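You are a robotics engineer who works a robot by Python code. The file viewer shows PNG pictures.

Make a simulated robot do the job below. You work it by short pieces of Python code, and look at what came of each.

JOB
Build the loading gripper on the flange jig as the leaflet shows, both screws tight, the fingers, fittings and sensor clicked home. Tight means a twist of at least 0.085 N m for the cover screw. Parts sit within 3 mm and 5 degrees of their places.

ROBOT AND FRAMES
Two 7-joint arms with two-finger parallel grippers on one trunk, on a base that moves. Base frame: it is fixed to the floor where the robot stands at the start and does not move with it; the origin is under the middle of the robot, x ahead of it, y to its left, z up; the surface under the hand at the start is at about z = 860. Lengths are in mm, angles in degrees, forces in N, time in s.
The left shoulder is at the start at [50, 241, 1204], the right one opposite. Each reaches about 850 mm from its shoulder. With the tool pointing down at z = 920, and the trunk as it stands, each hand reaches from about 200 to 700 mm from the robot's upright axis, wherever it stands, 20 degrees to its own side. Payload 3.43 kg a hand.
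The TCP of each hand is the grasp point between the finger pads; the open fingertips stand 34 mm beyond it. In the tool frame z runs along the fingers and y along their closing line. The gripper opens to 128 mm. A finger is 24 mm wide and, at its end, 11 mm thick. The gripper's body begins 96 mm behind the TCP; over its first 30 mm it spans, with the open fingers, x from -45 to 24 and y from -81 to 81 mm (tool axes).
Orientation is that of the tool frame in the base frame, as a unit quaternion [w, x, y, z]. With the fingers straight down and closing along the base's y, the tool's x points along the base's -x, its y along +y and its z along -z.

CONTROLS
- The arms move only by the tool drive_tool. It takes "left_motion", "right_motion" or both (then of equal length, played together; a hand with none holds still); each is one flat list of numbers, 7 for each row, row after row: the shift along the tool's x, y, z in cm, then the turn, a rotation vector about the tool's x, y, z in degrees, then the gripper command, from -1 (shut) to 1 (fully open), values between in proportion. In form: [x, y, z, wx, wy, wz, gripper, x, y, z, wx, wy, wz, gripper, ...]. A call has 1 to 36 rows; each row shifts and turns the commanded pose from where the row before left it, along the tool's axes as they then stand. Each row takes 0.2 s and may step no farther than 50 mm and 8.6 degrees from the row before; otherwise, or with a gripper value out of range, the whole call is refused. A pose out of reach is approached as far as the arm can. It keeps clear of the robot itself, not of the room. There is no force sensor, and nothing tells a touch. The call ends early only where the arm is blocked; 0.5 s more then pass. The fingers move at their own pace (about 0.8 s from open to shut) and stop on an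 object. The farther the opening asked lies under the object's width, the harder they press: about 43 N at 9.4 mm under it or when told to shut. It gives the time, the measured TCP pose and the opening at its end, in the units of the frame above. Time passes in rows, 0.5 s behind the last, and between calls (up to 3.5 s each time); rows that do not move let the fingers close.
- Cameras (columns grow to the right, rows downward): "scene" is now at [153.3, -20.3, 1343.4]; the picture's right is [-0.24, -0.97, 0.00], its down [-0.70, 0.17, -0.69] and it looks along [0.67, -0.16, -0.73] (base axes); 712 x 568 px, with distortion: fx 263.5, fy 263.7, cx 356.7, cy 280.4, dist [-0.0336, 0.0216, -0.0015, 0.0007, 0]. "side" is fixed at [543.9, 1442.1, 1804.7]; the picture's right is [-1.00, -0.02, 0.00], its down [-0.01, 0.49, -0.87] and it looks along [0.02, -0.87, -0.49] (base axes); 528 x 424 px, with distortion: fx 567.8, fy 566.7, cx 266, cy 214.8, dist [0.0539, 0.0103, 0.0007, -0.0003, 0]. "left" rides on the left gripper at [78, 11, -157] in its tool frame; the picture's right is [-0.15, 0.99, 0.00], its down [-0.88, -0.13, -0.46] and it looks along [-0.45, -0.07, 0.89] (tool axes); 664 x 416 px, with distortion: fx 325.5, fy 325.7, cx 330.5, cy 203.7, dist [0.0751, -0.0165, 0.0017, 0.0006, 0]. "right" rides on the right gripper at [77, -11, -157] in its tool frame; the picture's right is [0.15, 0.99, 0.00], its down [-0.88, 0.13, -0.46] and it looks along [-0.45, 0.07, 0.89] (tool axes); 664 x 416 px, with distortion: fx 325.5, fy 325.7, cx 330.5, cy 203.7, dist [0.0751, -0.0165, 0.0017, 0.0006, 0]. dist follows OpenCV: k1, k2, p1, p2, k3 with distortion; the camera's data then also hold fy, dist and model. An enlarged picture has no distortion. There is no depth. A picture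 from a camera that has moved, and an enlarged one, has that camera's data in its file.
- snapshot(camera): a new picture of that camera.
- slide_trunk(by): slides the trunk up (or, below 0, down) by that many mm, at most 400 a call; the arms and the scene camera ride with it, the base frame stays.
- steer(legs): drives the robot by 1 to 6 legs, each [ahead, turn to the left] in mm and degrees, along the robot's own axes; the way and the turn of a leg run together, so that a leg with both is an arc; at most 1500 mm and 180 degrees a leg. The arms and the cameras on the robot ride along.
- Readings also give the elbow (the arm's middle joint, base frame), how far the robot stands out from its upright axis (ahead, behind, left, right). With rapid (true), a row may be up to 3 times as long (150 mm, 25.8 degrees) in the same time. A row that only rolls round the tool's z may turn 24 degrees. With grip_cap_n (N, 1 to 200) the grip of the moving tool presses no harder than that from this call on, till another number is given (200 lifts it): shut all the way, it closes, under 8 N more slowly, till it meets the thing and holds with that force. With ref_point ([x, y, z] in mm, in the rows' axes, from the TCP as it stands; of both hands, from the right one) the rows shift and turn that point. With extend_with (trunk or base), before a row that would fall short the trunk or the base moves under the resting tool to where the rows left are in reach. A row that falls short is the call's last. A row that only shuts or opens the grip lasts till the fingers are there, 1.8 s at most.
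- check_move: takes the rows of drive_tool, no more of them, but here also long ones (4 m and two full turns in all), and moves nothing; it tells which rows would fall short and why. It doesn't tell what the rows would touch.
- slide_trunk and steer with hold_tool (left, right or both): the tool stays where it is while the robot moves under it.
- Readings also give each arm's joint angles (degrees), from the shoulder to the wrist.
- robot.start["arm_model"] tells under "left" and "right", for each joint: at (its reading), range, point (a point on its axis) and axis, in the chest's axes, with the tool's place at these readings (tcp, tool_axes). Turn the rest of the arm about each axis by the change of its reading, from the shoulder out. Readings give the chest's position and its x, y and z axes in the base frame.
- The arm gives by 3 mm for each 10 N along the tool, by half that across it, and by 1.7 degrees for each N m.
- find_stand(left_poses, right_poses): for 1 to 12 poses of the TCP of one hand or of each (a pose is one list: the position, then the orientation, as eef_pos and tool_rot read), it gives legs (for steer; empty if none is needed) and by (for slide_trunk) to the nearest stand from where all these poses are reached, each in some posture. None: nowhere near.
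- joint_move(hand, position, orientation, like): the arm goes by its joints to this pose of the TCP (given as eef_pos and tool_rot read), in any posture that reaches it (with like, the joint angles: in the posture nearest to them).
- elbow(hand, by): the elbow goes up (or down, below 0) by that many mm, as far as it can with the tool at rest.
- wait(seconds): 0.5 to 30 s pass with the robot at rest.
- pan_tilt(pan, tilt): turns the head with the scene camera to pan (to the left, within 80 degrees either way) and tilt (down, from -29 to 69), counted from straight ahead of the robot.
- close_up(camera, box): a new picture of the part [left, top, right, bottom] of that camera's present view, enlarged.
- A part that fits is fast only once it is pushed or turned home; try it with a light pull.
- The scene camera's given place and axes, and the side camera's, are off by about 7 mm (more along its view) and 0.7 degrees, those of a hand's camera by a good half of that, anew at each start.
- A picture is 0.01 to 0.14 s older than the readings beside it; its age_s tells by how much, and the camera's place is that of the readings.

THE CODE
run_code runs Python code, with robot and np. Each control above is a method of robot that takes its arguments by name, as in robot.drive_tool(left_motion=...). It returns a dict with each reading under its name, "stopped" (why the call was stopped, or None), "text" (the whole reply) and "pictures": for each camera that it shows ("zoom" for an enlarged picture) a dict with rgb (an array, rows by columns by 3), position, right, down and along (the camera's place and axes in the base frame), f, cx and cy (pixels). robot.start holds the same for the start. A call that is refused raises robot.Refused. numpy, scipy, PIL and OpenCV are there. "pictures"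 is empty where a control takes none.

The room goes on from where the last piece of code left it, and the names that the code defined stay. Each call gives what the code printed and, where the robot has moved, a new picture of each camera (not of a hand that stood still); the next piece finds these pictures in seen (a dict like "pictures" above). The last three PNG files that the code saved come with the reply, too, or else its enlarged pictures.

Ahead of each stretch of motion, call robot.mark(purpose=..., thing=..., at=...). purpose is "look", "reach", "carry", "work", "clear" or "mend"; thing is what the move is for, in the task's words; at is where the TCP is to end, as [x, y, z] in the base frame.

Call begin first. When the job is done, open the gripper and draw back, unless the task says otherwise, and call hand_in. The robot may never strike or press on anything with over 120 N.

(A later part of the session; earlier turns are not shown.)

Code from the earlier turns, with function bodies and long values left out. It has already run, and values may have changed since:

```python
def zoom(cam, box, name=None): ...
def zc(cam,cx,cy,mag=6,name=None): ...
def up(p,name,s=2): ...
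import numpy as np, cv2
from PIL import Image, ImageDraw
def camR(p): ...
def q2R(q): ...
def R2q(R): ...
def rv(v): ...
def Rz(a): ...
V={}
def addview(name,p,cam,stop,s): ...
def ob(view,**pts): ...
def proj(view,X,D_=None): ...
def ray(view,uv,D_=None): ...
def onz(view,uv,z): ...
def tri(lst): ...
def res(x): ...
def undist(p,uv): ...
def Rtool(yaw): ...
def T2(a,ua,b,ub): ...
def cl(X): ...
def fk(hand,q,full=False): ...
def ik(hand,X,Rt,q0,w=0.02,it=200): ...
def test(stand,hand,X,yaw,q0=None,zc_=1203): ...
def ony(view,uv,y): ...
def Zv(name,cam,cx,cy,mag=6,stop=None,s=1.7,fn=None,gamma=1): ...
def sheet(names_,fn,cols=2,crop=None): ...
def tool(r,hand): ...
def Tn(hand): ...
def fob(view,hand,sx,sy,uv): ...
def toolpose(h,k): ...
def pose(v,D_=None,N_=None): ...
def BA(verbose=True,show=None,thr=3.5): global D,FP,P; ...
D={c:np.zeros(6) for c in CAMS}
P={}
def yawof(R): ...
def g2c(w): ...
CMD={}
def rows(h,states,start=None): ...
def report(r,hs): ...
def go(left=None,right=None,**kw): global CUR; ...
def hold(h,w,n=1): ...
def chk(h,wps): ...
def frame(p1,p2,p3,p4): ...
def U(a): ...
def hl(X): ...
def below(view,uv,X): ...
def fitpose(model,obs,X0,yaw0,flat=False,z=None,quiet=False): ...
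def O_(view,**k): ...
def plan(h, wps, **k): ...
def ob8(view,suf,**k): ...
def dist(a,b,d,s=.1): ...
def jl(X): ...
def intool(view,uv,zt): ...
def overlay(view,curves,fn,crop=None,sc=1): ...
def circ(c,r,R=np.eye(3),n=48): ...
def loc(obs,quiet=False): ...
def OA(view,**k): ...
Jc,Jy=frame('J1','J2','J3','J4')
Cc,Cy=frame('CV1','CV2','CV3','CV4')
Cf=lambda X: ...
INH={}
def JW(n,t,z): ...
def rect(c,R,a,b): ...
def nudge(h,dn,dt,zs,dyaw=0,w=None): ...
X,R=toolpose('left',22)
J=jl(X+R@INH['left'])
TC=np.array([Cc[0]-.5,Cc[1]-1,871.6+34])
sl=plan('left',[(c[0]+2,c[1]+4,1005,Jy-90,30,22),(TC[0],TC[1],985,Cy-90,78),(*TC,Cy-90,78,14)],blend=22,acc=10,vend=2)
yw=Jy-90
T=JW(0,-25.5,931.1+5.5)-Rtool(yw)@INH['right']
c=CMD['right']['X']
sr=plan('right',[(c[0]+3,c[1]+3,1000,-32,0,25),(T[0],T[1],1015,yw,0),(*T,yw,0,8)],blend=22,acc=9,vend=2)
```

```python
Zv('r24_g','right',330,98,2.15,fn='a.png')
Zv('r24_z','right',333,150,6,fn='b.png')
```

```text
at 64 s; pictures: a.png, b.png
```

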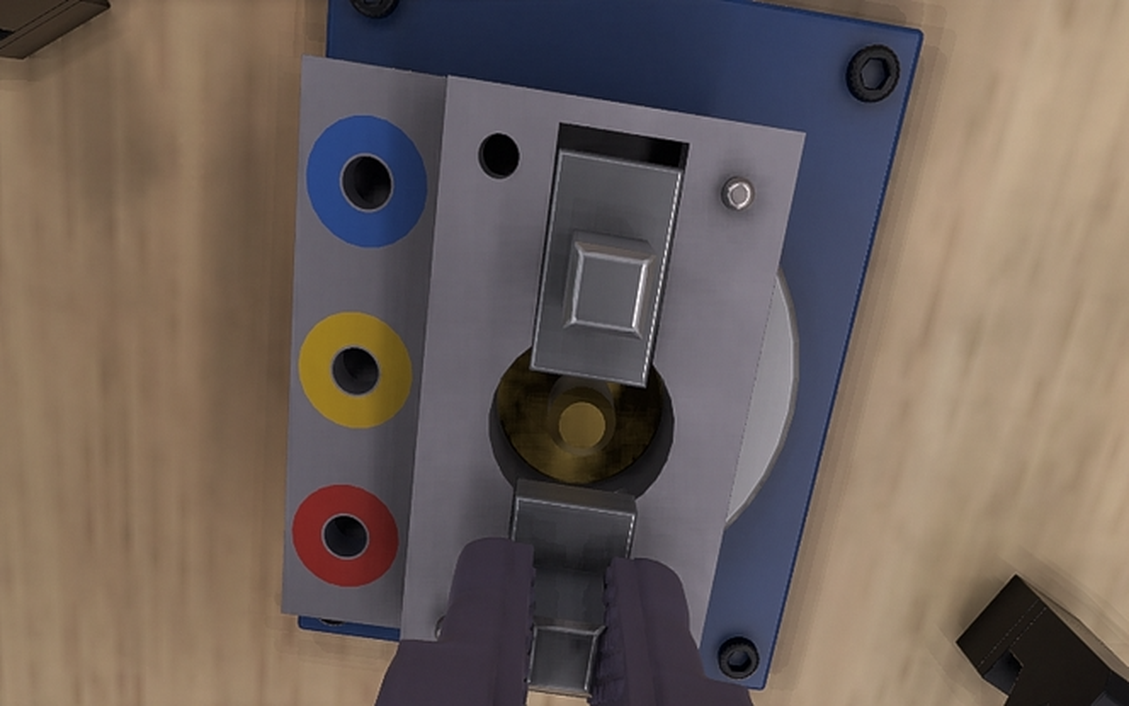

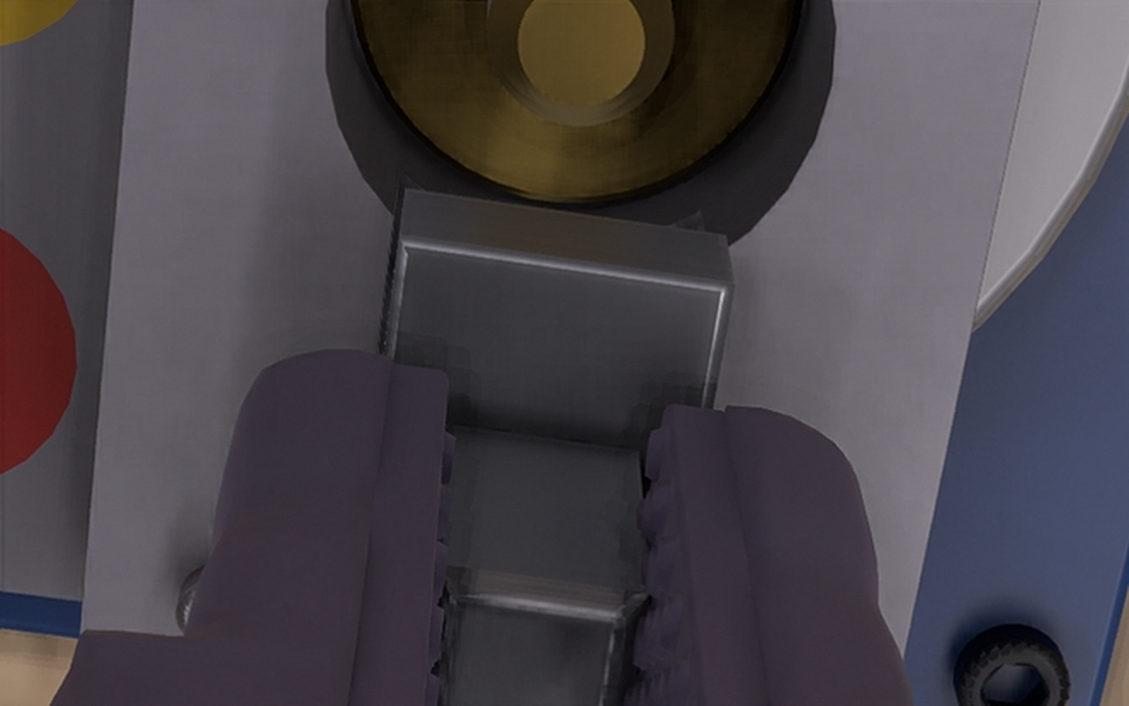

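```python
oo=dict(H2=(447,75),H4=(806,133),HS2=(499,156),LG2=(302,57),LG1=(282,613),PBl=(367,182),PY=(355,371),PR=(345,536))
ob8('r24_g','_A',**oo); ob('r24_g',J1=(874,73),J2=(739,659))
ob('l24_c',CV3=(337,111),CV1=(701,57),CV4=(454,642),CV2=(746,606),CVn3=(405,164),CVn4=(648,130),CVn1=(490,592),CVn2=(694,567))
BA(verbose=False); Jc,Jy=frame('J1','J2','J3','J4'); Cc,Cy=frame('CV1','CV2','CV3','CV4'); print(D['right'],D['left'],Jc)
X,R=toolpose('right',18); zt=X[2]-870.25; Q=np.array([intool('r19_j',u,zt) for u in [(410,45),(689,84)]]); INH['right']=np.array([Q[:,0].mean()-17,Q[:,1].mean(),zt+10.9]); print(INH['right'])
loc(OA('r24_g',**oo)+[('r24_g',JW(-10.3,46,931.1),(560,123)),('r24_g',JW(10.3,46,931.1),(689,143))])
X,R=toolpose('right',24); J=X+R@INH['right']; print('jaw bottom centre',jl(J),'yaw',yawof(R)-(Jy-90),'tilt',np.degrees(R[:,2]),'tool-cmd',X-CMD['right']['X'])
print('jaw A',[jl(onz('r24_g',u,930.8)) for u in [(559,150),(683,169),(530,369),(646,387)]])
loc(OA('s24_h',H1=(866,517),H2=(266,648),H3=(834,247),H4=(277,359),HS2=(328,585),LG1=(900,711),LG2=(297,850),PR=(789,668),PY=(600,710),PBl=(408,754)))
ch=[JW(n,t,931.1) for n,t in ((10.2,46),(-10.2,46),(-10.2,-46),(10.2,-46),(10.2,46))]
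overlay('r24_z',[rect(J,R,17,10),rect(J-R[:,2]*10.9,R,17,10),ch],'a.png',(300,100,800,500),2.2)
overlay('s24_h',[rect(J,R,17,10),rect(J-R[:,2]*10.9,R,17,10),ch],'b.png',(560,240,880,500),3)
X,R=toolpose('left',24); print('cover top centre in left tool',R.T@(Cc-X),Cy-90-yawof(R),np.degrees(R[:,2]))
```

```text
[ 0.45  2.02 10.47  0.08  0.08 -0.04] [-3.83 -0.85  0.2   0.42  0.53  0.04] [589.56 -32.27 872.58]
[-0.86  0.03 55.41]
loc right 24 [ 0.84  0.23  0.18  0.03 -0.01 -0.12] res [ 0.5  0.9 -0.5  0.9 -0.   0.   0.1 -1.2 -0.8 -0.7 -0.3  0.3  0.4  0.2 -0.2  0.1 -0.5 -1.   1.3  0.2]
jaw bottom centre [  0.3  -25.67 937.47] yaw -0.27968042211732325 tilt [ -0.03  -0.13 -57.3 ] tool-cmd [ 0.1  -0.12  1.05]
jaw A [array([ -9.83,  42.12, 930.8 ]), array([  9.89,  42.24, 930.8 ]), array([-10.02,   8.42, 930.8 ]), array([  9.91,   8.28, 930.8 ])]
loc scene 24 [-0.09 -0.24  0.45 -0.02  0.04  0.07] res [ 0.7  0.1 -1.   0.1  0.1  1.   1.3  0.6 -0.4 -0.1  0.6 -1.2 -0.2 -1.7 -0.4  0.4  0.4  0.4 -1.   0.4]
cover top centre in left tool [ 0.25  0.24 27.35] 0.0035290505321796672 [  0.06   0.1  -57.3 ]
at 64 s; pictures: a.png, b.png
```

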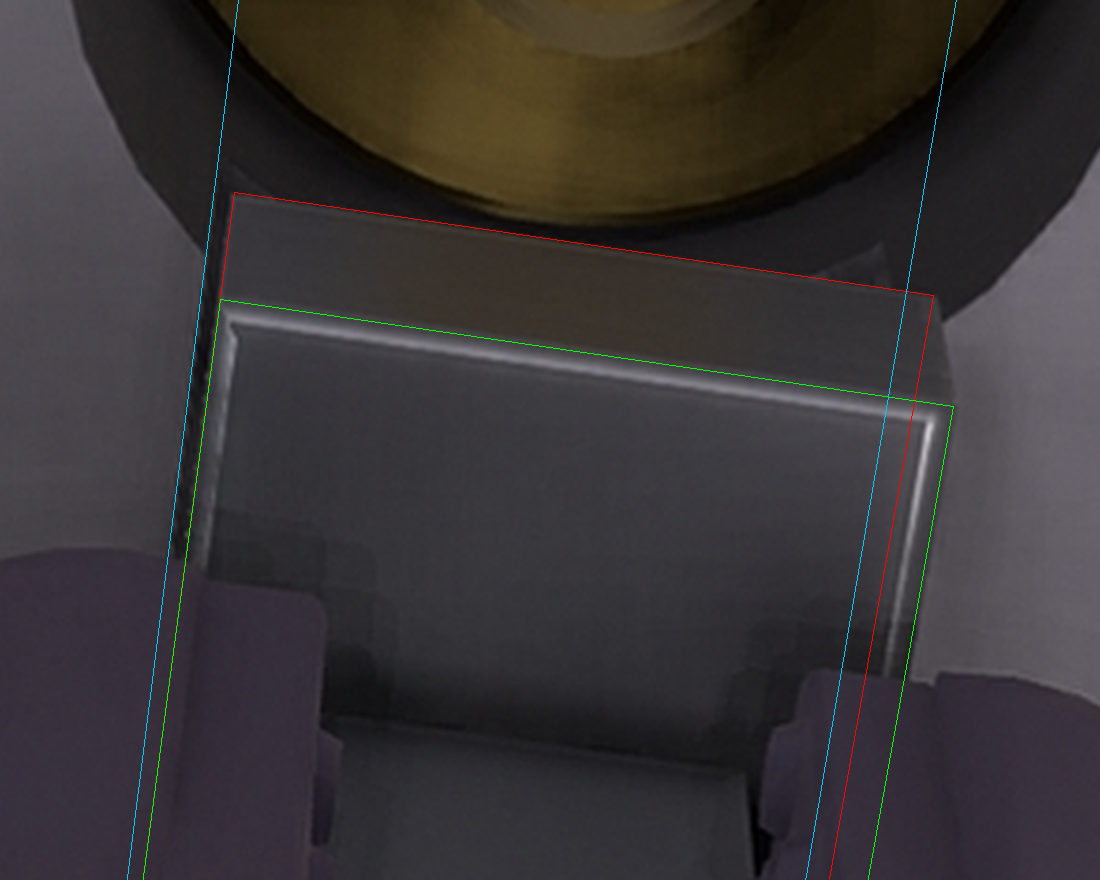

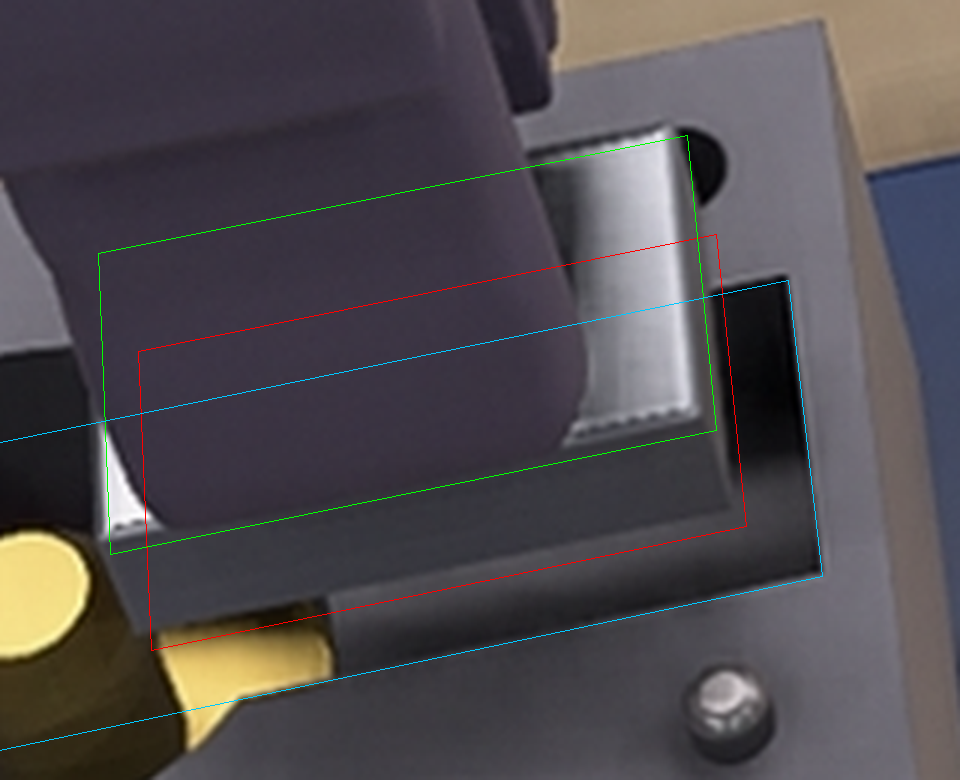

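```python
robot.mark(purpose="carry", thing="second jaw", at=[580,-55,975])
sr=nudge('right',-.25,-.3,[-1,-2.8,-4.8,-6.6,-8.2,-9.6,-10.8,-11.5],dyaw=.3)
sl=nudge('left',0,0,[.7,1.4])
r=go(left=sl,right=sr)
Zv('r25_g','right',330,98,2.15,fn='a.png'); Zv('s25_h','scene',283,352,6,fn='b.png')
```

```text
left t 65.5 pos [771.  130.4 904.8] minus cmd [ 0.22  0.67 -2.2 ] rot err [ 0.06 -0.1  -0.  ] grip 78.3 q [82.3, 47.3, -91.1, 85.8, 85.2, -82.9, -51.2]
right t 65.5 pos [580.8 -54.6 980.3] minus cmd [ 0.9   0.63 -0.03] rot err [-0.16  0.03 -0.03] grip 10.9 q [92.9, 6.5, -92.2, 90.6, -87.3, 88.1, -6.3]
chest [184.0, 65.6, 1211.1] stopped None
at 66 s; pictures: scene, right, side, a.png, b.png
```

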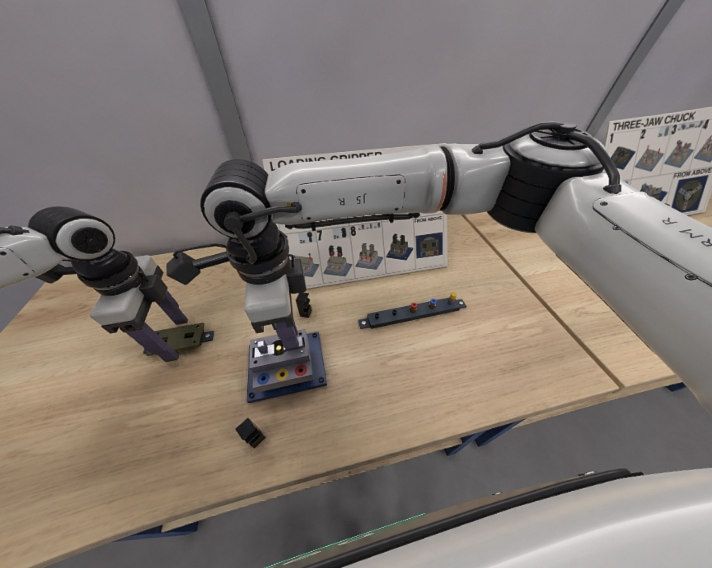

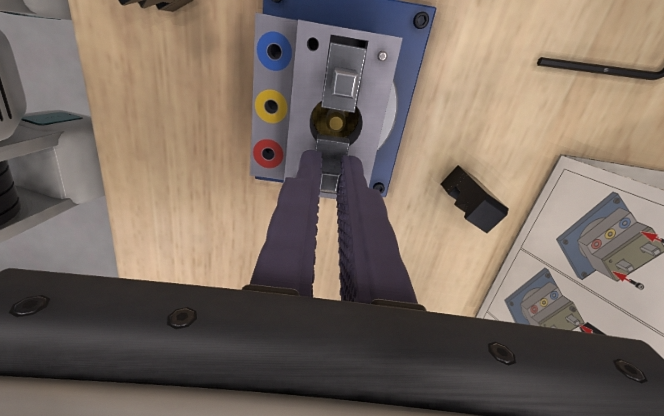

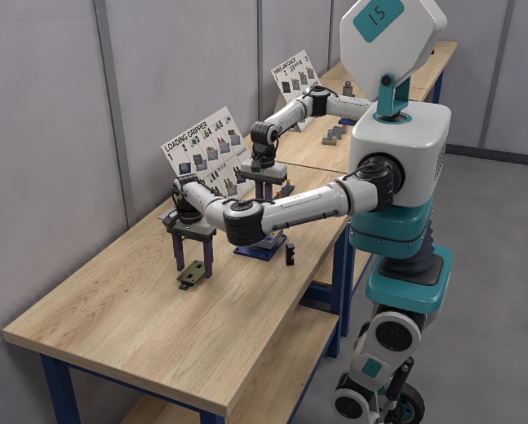

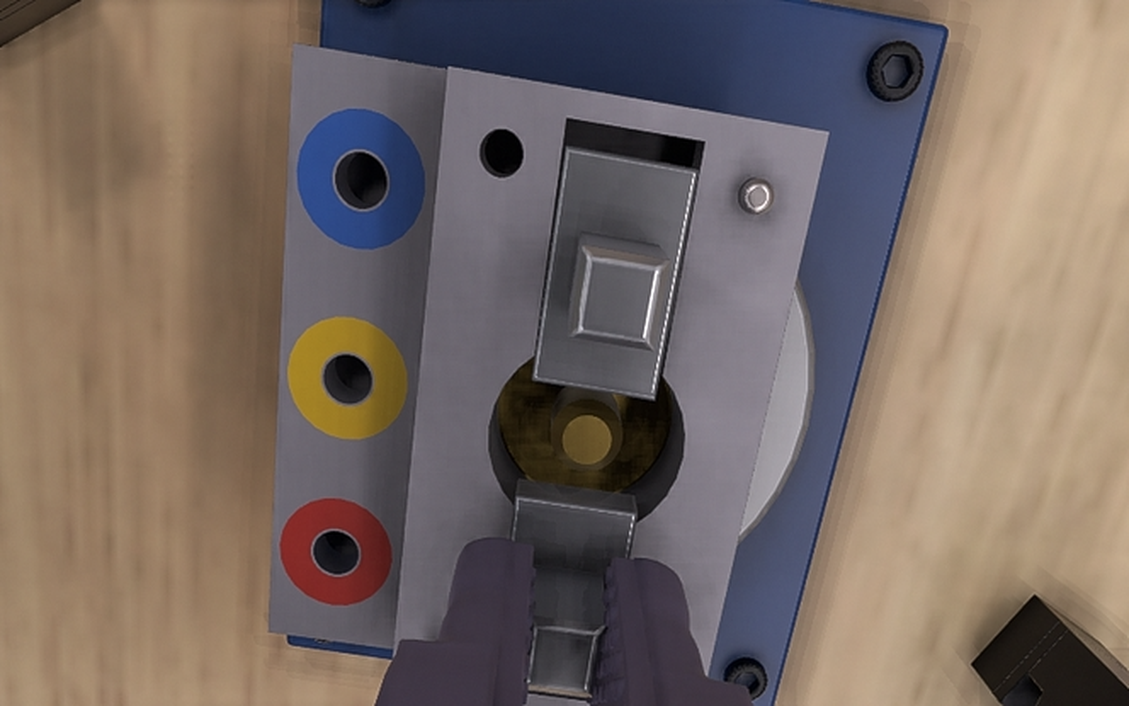

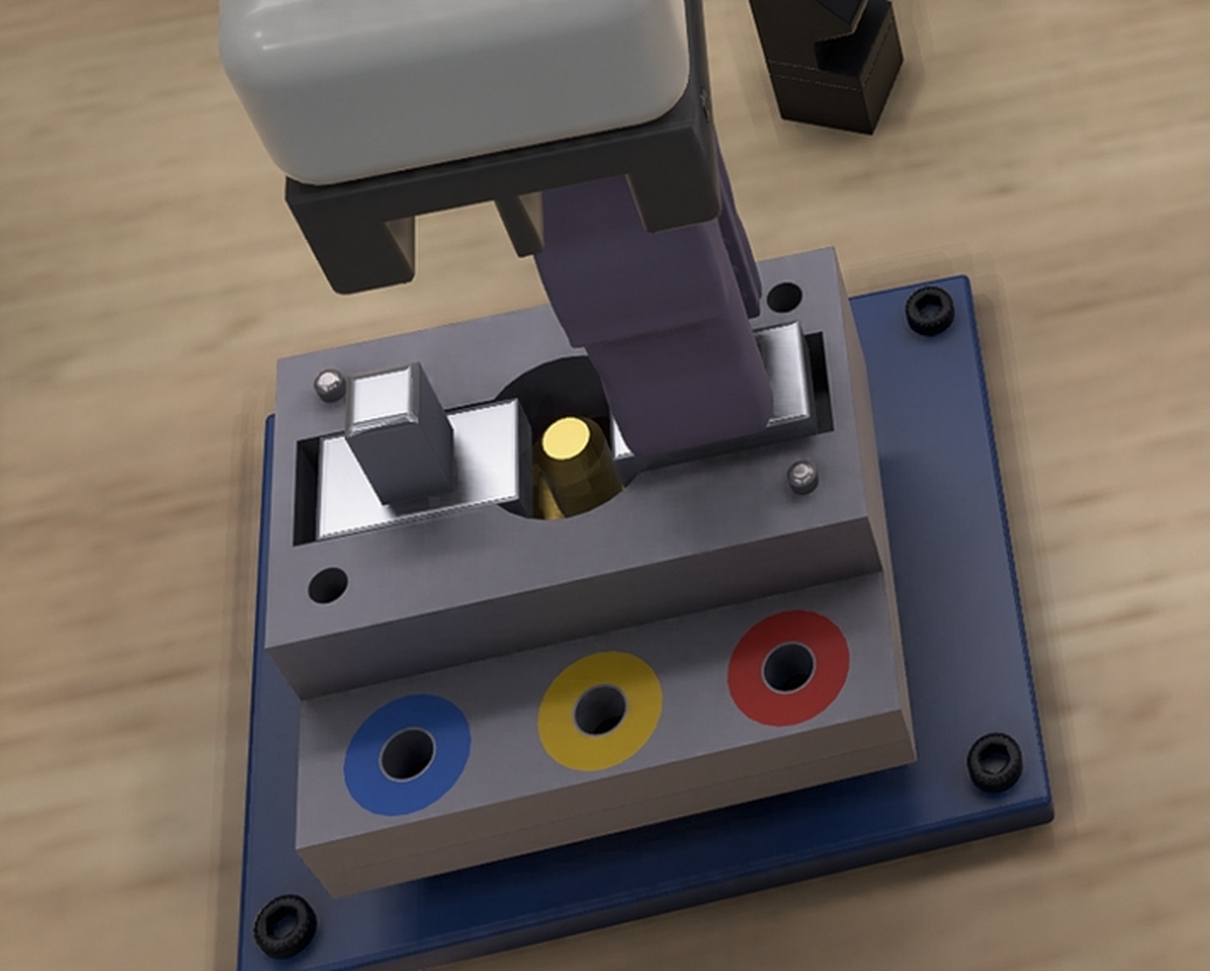

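```python
loc(OA('r25_g',H2=(447,67),H4=(829,131),HS2=(502,152),LG2=(293,45),LG1=(269,632),PBl=(361,179),PY=(348,378),PR=(336,552)))
INH['right']+=np.array([.45,0,-1.1])
X,R=toolpose('right',25); J=jl(X+R@INH['right']); print('jaw bottom centre',J,'yaw',yawof(R)-(Jy-90))
d=J[2]-919.8+.7
r=go(right=nudge('right',0,-25.4-J[1],-d*np.array([.28,.56,.8,.94,1])))
Zv('s26_h','scene',283,352,6,fn='b.png'); Zv('l26_c','left',335,175,2.1,fn='c.png'); Zv('d26_c','side',194,272,6,s=2,fn='a.png')
```

```text
loc right 25 [-1.14 -1.13 -0.31  0.01  0.   -0.08] res [ 0.4 -0.7 -0.1  0.8 -0.2  0.5 -0.1 -0.8 -0.3 -1.1 -0.1  0.4  0.   0.9 -0.1 -0.1]
jaw bottom centre [ -0.12 -26.02 925.68] yaw 0.17503303826049432
right t 66.7 pos [579.4 -55.  975.2] minus cmd [-0.73 -0.34  1.46] rot err [-0.19 -0.13 -0.03] grip 10.9 q [92.3, 6.5, -92.7, 90.6, -87.9, 87.6, -6.3]
chest [183.9, 65.6, 1211.1] stopped None
at 67 s; pictures: scene, right, side, b.png, c.png, a.png
```

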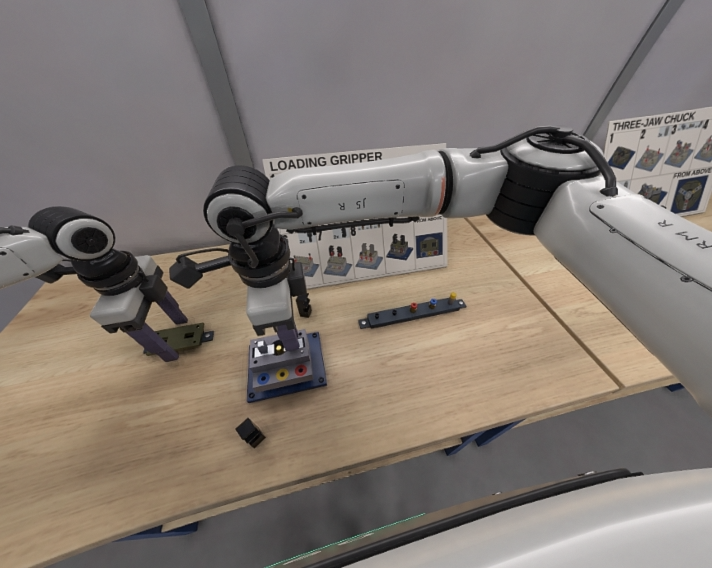

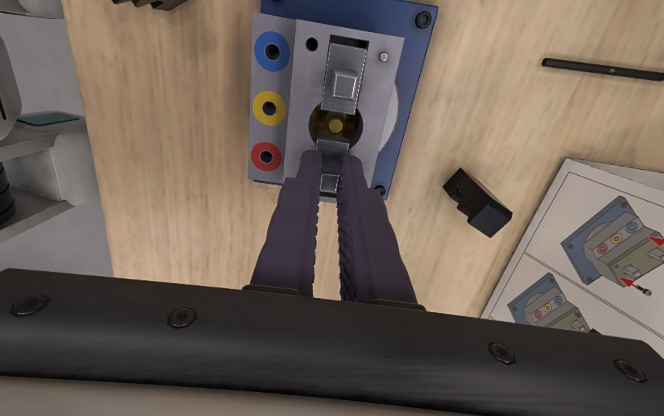

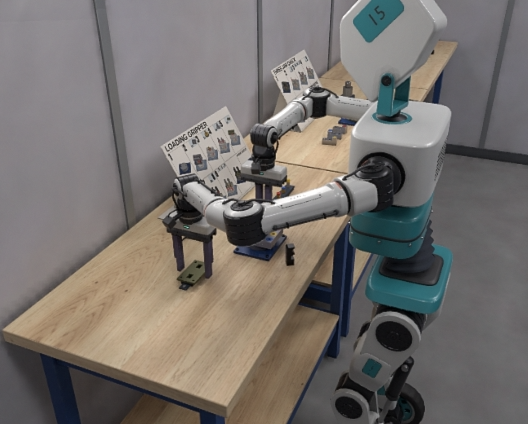

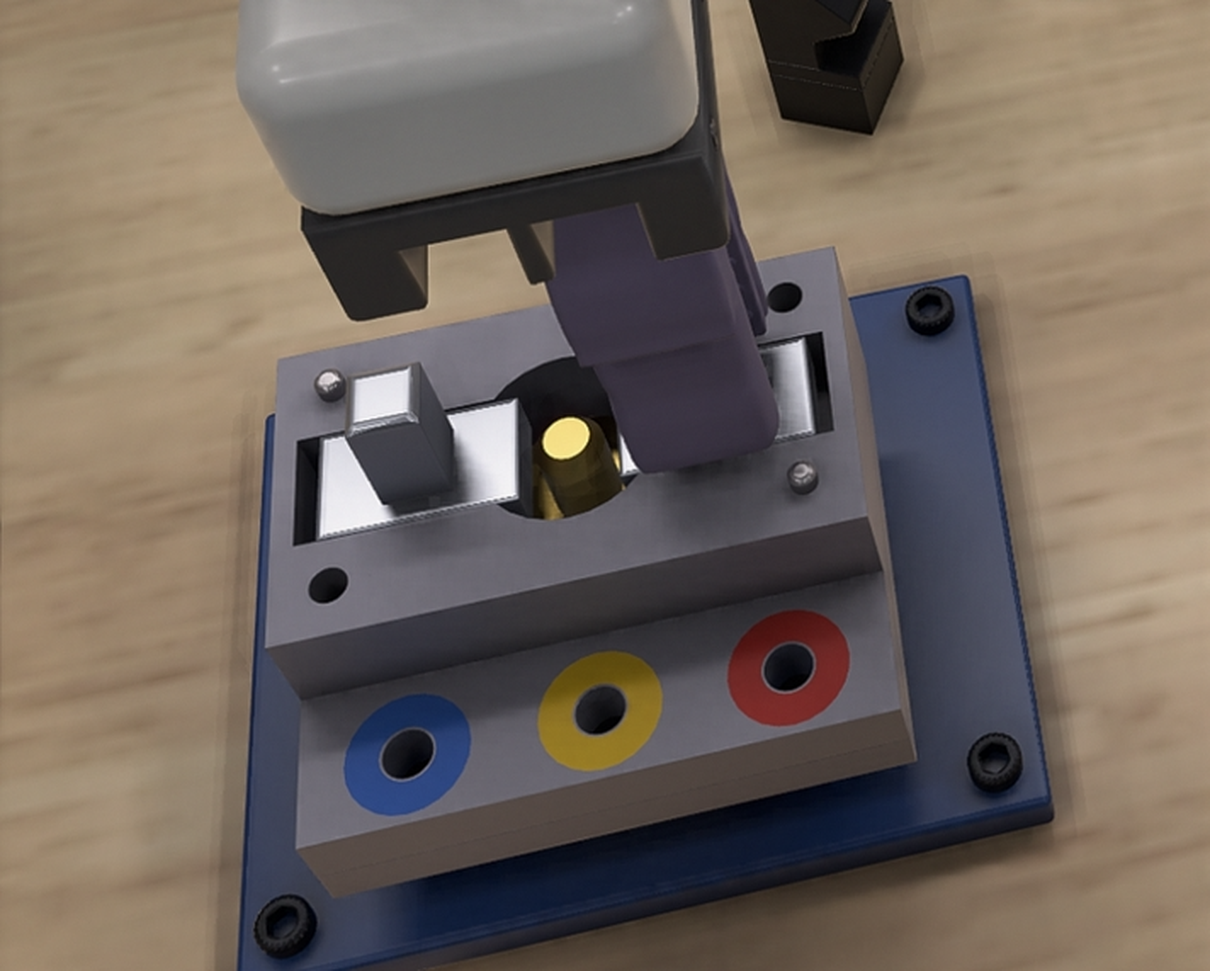

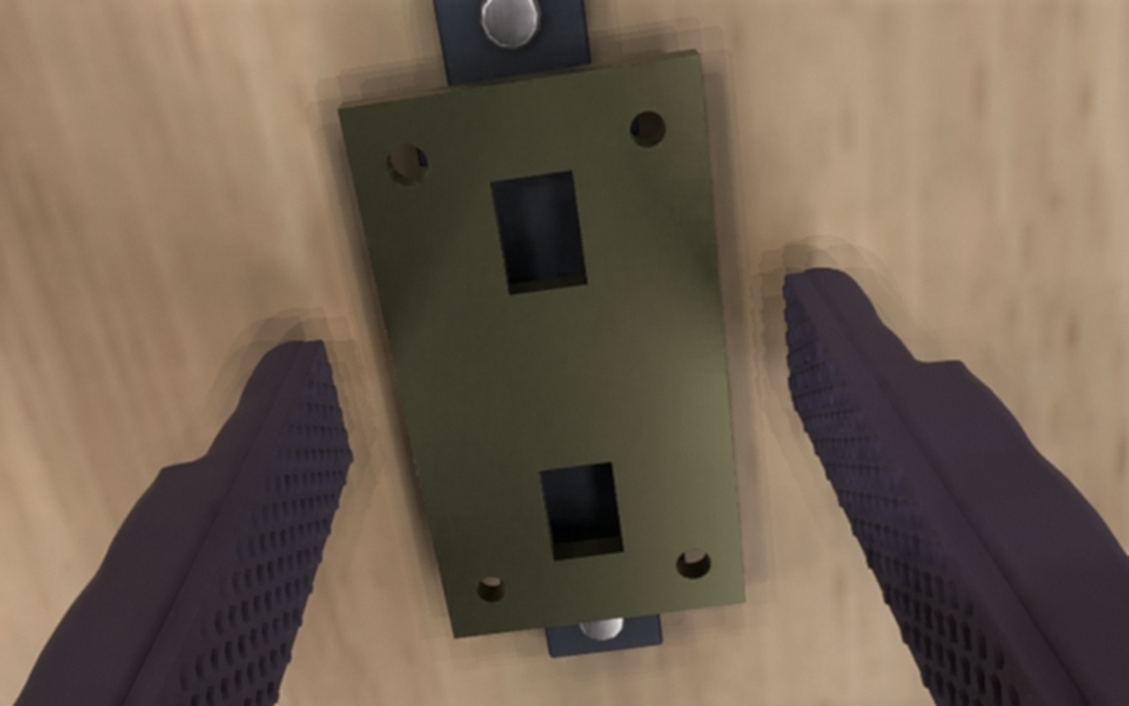

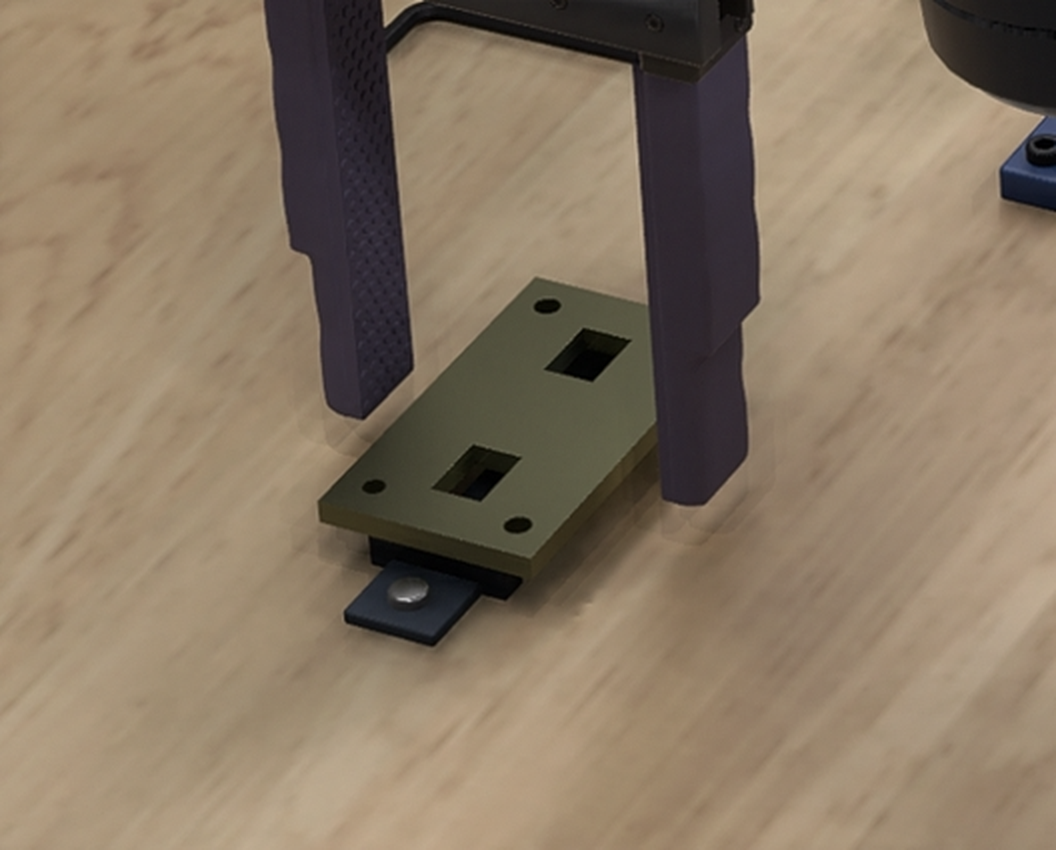

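```python
robot.mark(purpose="reach", thing="cover", at=[float(x) for x in CMD['left']['X']])
r=go(left=hold('left',0),right=hold('right',26))
Zv('l27_c','left',335,175,2.1,fn='c.png'); Zv('r27_g','right',330,110,2.15,fn='a.png')
# screw sizes from the earlier pictures
S1=P['S1']; print(S1,P['S2'],np.linalg.norm(onz('l8_r',(82,294),P['S2'][2])-onz('l8_r',(133,301),P['S2'][2])))
cs=[]
for n in ('S1','S2'):
    for dz,rr in ((0,5),(6,5),(12,3)): cs.append(circ(P[n]-[0,0,dz],rr))
overlay('d_rack',cs,'b.png',(150,400,330,560),6)
```

```text
left t 67.9 pos [770.9 130.4 904.7] minus cmd [ 0.12  0.67 -2.3 ] rot err [ 0.06 -0.1  -0.  ] grip 55.3 q [82.3, 47.3, -91.1, 85.8, 85.2, -82.9, -51.2]
right t 67.9 pos [580.4 -55.2 973.9] minus cmd [ 0.27 -0.54  0.16] rot err [-0.19 -0.13 -0.03] grip 25.7 q [92.2, 6.5, -92.8, 90.6, -88.0, 87.5, -6.3]
chest [184.0, 65.6, 1211.1] stopped None
[ 567.35 -241.57  883.92] [ 552.04 -278.54  883.92] 8.71735508144582
Traceback (most recent call last):
  File "code59", line 10, in <module>
    overlay('d_rack',cs,'b.png',(150,400,330,560),6)
    ~~~~~~~^^^^^^^^^^^^^^^^^^^^^^^^^^^^^^^^^^^^^^^^^
  File "code42", line 14, in overlay
    im=V[view]['im'].copy();
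       ~~~~~~~^^^^^^
KeyError: 'im'
at 68 s; pictures: scene, right, left, side, c.png, a.png
```

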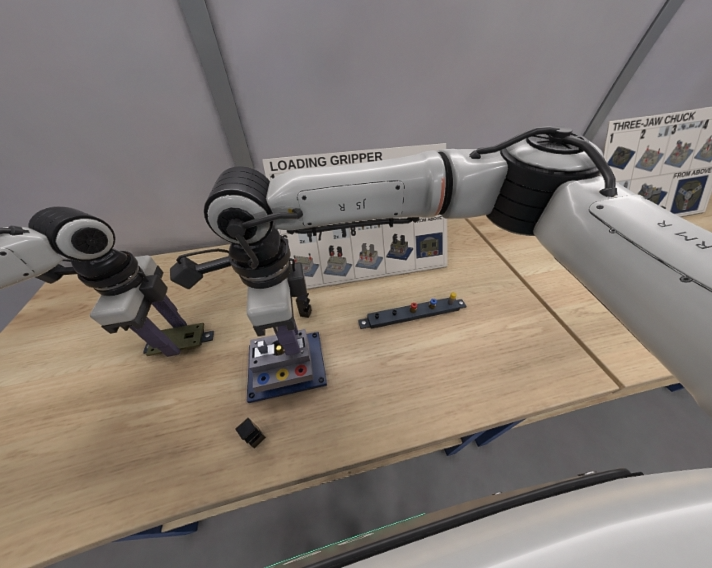

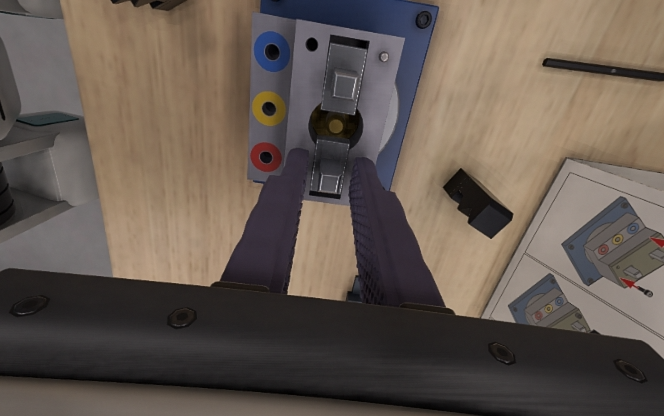

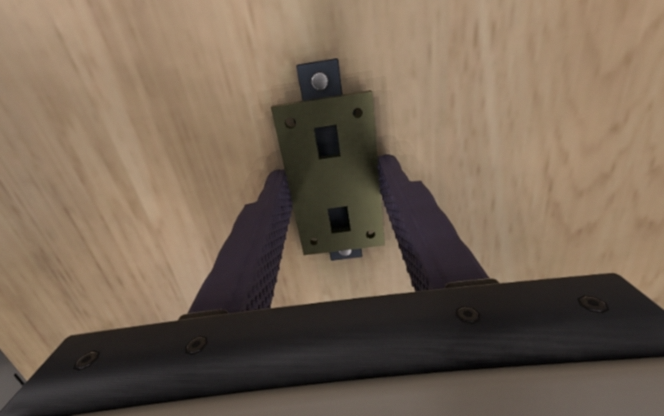

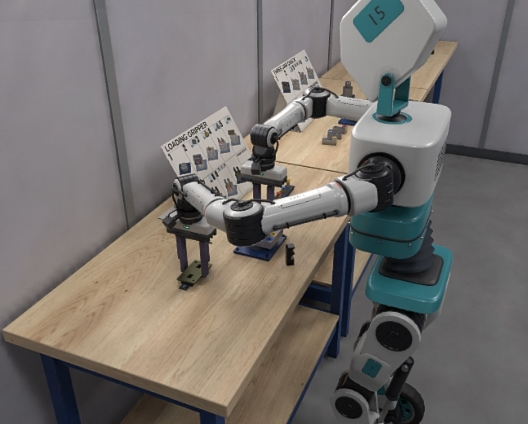

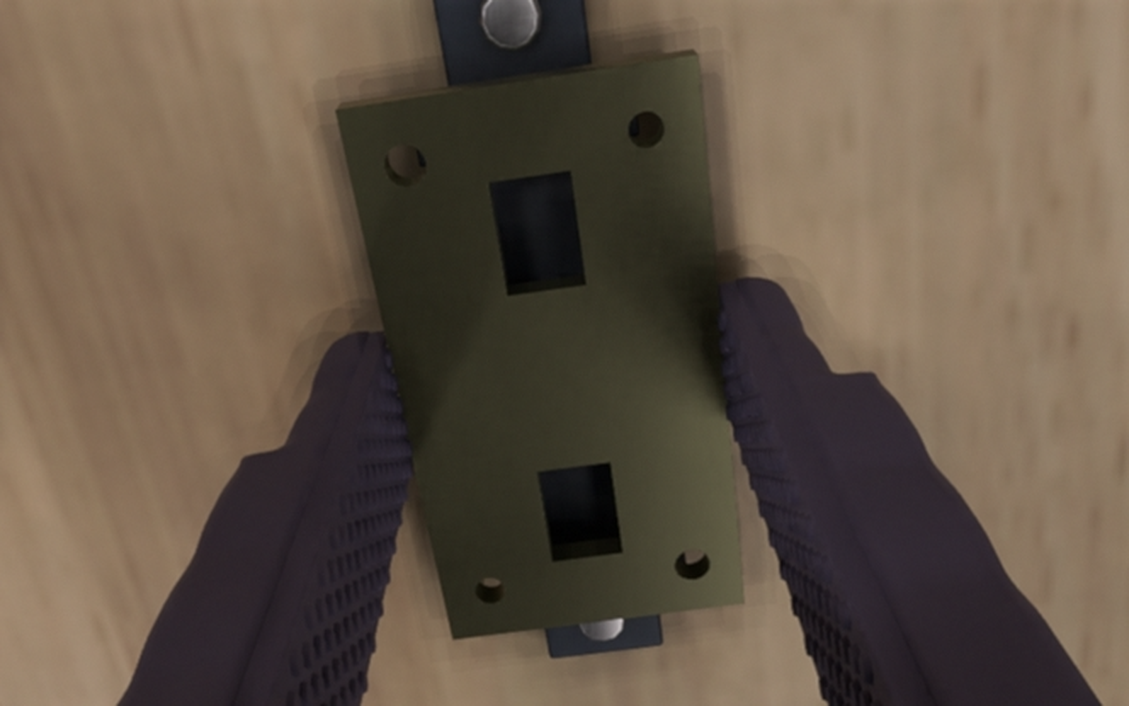

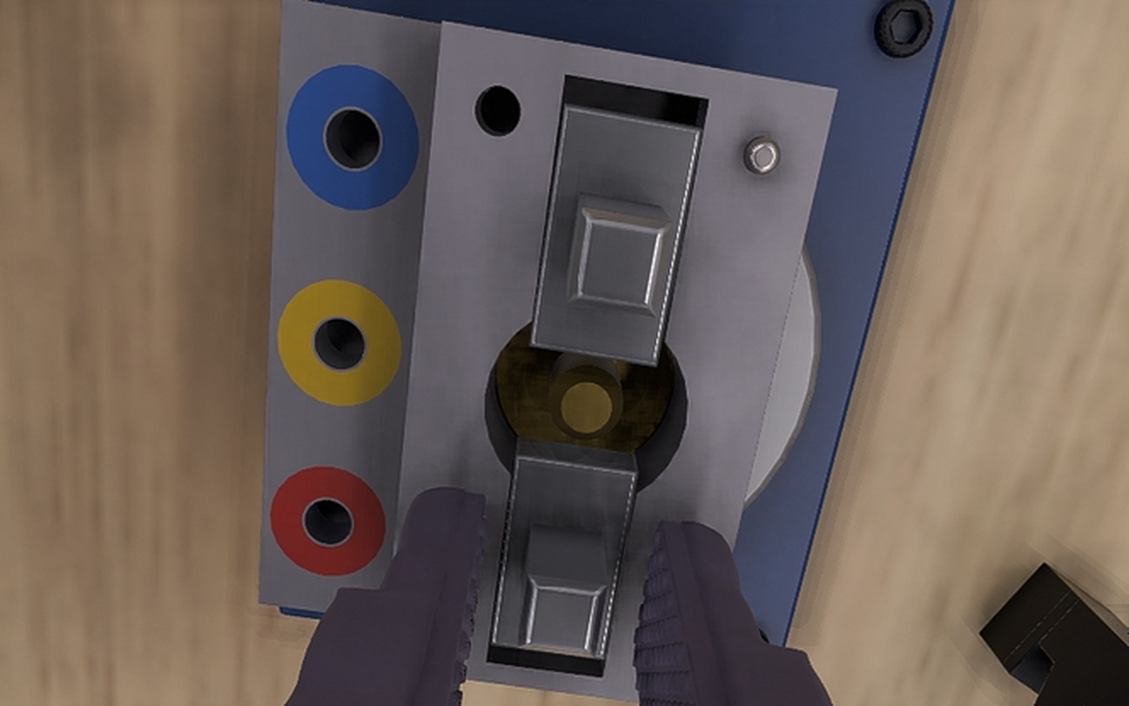

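```python
for n,v in V.items():
    if 'im' not in v:
        im=Image.fromarray(v['p']['rgb']); v['im']=im.resize((int(round(im.width*v['s'])),int(round(im.height*v['s']))),Image.LANCZOS)
loc(OA('r27_g',H2=(441,21),H4=(837,89),HS2=(498,111),LG1=(259,602),PBl=(353,138),PY=(339,343),PR=(328,521)))
print('jaw B',[jl(onz('r27_g',u,930.8)) for u in [(515,456),(637,472),(490,645),(605,658)]])
CM={k:np.array(v,float) for k,v in dict(CV1=(28,50,0),CV2=(28,-50,0),CV3=(-28,50,0),CV4=(-28,-50,0),CVn4=(19,40,0),CVn2=(19,-40,0),CVn3=(-19,40,0),CVn1=(-19,-40,0)).items()}
oC=dict(CV3=(336,109),CV1=(699,56),CV4=(453,639),CV2=(744,602),CVn3=(405,163),CVn4=(646,129),CVn1=(489,589),CVn2=(692,564))
Xc,Rc,yc=fitpose(CM,O_('l27_c',**oC),Cc,Cy,flat=True); X,R=toolpose('left',27); INH['left']=R.T@(Xc-X); print(INH['left'],yc-90-yawof(R))
cs=[]
for n in ('S1','S2'):
    for dz,rr in ((0,4.5),(6,4.5),(12,3)): cs.append(circ(P[n]-[0,0,dz],rr))
overlay('d_rack',cs,'b.png',(150,400,330,560),6); overlay('l8_r',cs,'a.png',(60,190,400,340),3.3)
print('rack top',below('l8_r',(408,153),onz('l8_r',(450,111),859.7)))
```

```text
loc right 27 [-0.6  -0.56 -0.77 -0.01  0.01 -0.04] res [ 0.5  0.1 -0.3  0.4 -0.  -0.5 -0.3 -0.4 -0.5  0.1  0.7  0.5 -0.3 -0.2]
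jaw B [array([-10.03,  -9.36, 930.8 ]), array([  9.86,  -9.01, 930.8 ]), array([ -9.89, -43.22, 930.8 ]), array([ 10.26, -42.7 , 930.8 ])]
fit [771.05 130.71 876.23] tilt [0. 0.] yaw -22.65 res [-0.4 -0.3 -0.3 -1.9 -1.  -0.5 -0.3  0.3  1.   1.9  0.5  0.5  0.7  0.2 -0.3 -0.3]
[ 0.3  -0.01 28.47] -0.06485598612677279
rack top [ 559.99 -218.86  873.46]
at 68 s; pictures: b.png, a.png
```

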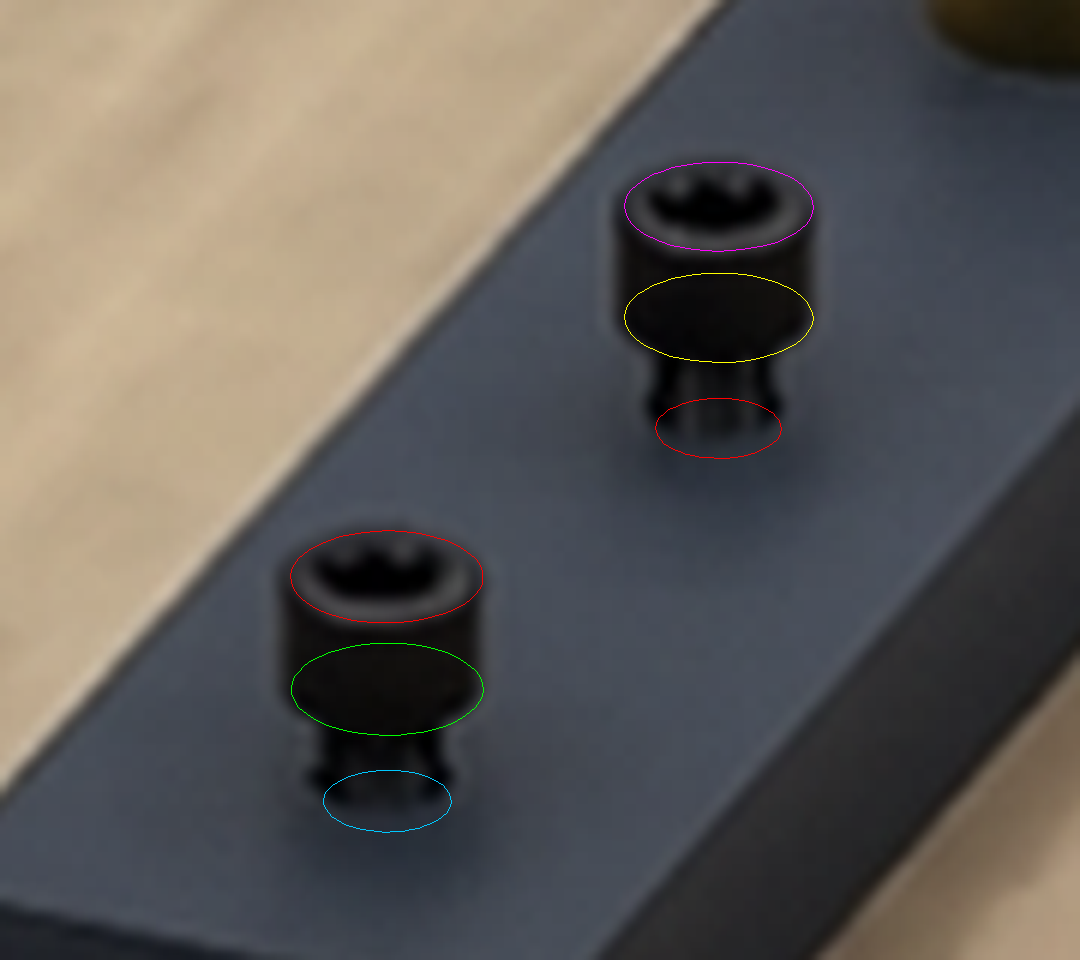

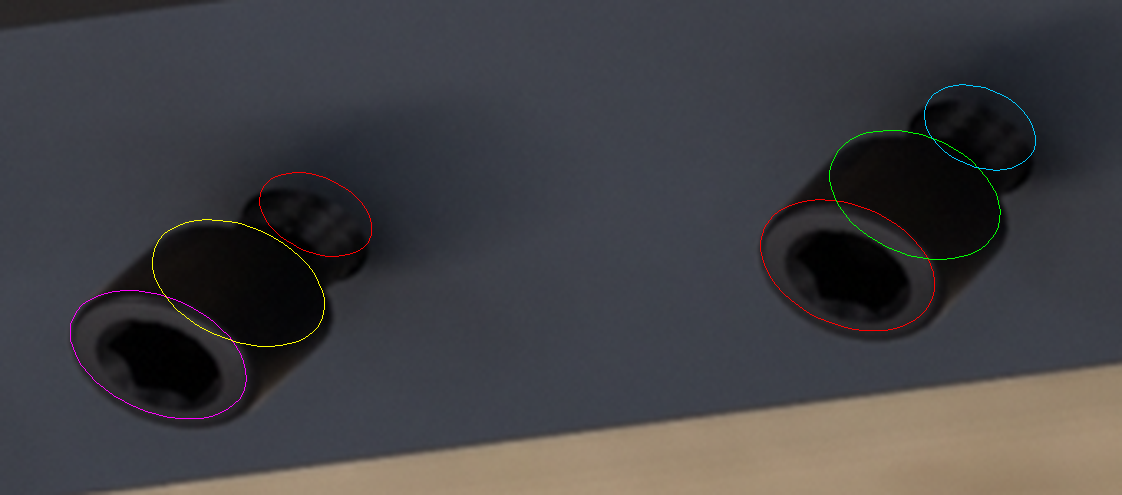

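```python
ys=-5; TS=P['S1']-Rtool(ys)@np.array([-6,0,28.]); c=CMD['right']['X']
sr=plan('right',[(c[0],c[1]-2,1005,CMD['right']['yaw']+3,26,22),(TS[0],TS[1],975,ys,26),(*TS,ys,26,12)],blend=22,acc=10,vend=2)
yw=Jy-90+.06; T=JW(0,0,955.5+6+5.8)-Rtool(yw)@INH['left']+np.array([0,-1.2,1]); c=CMD['left']['X']
sl=plan('left',[(c[0]-1,c[1]-1,1005,yw,0,16),(T[0],T[1],1022,yw,0,28),(*T,yw,0,8)],blend=25,acc=7,vend=2); print(len(sl),len(sr),T,TS)
robot.mark(purpose="carry", thing="cover", at=[float(x) for x in T])
r=go(left=sl,right=sr)
Zv('l28_c','left',320,168,2.05,fn='a.png'); Zv('s28_h','scene',278,352,6,fn='b.png'); Zv('d28_h','side',262,222,6,s=2,fn='c.png')
```

```text
19 22 [589.46 -33.75 996.77] [ 561.38 -241.05  911.92]
left t 72.7 pos [588.  -32.  994.2] minus cmd [-1.46  1.75 -2.57] rot err [ 0.06 -0.1  -0.12] grip 55.3 q [93.2, 25.4, -87.7, 105.1, 93.7, -92.8, -10.2]
right t 72.7 pos [ 561.  -240.6  913.3] minus cmd [-0.38  0.45  1.38] rot err [ 0.11 -0.12 -0.04] grip 25.7 q [86.6, 34.1, -94.2, 98.0, -93.6, 84.4, -133.1]
chest [184.4, 65.1, 1198.0] stopped None
at 73 s; pictures: scene, right, left, side, a.png, b.png, c.png
```

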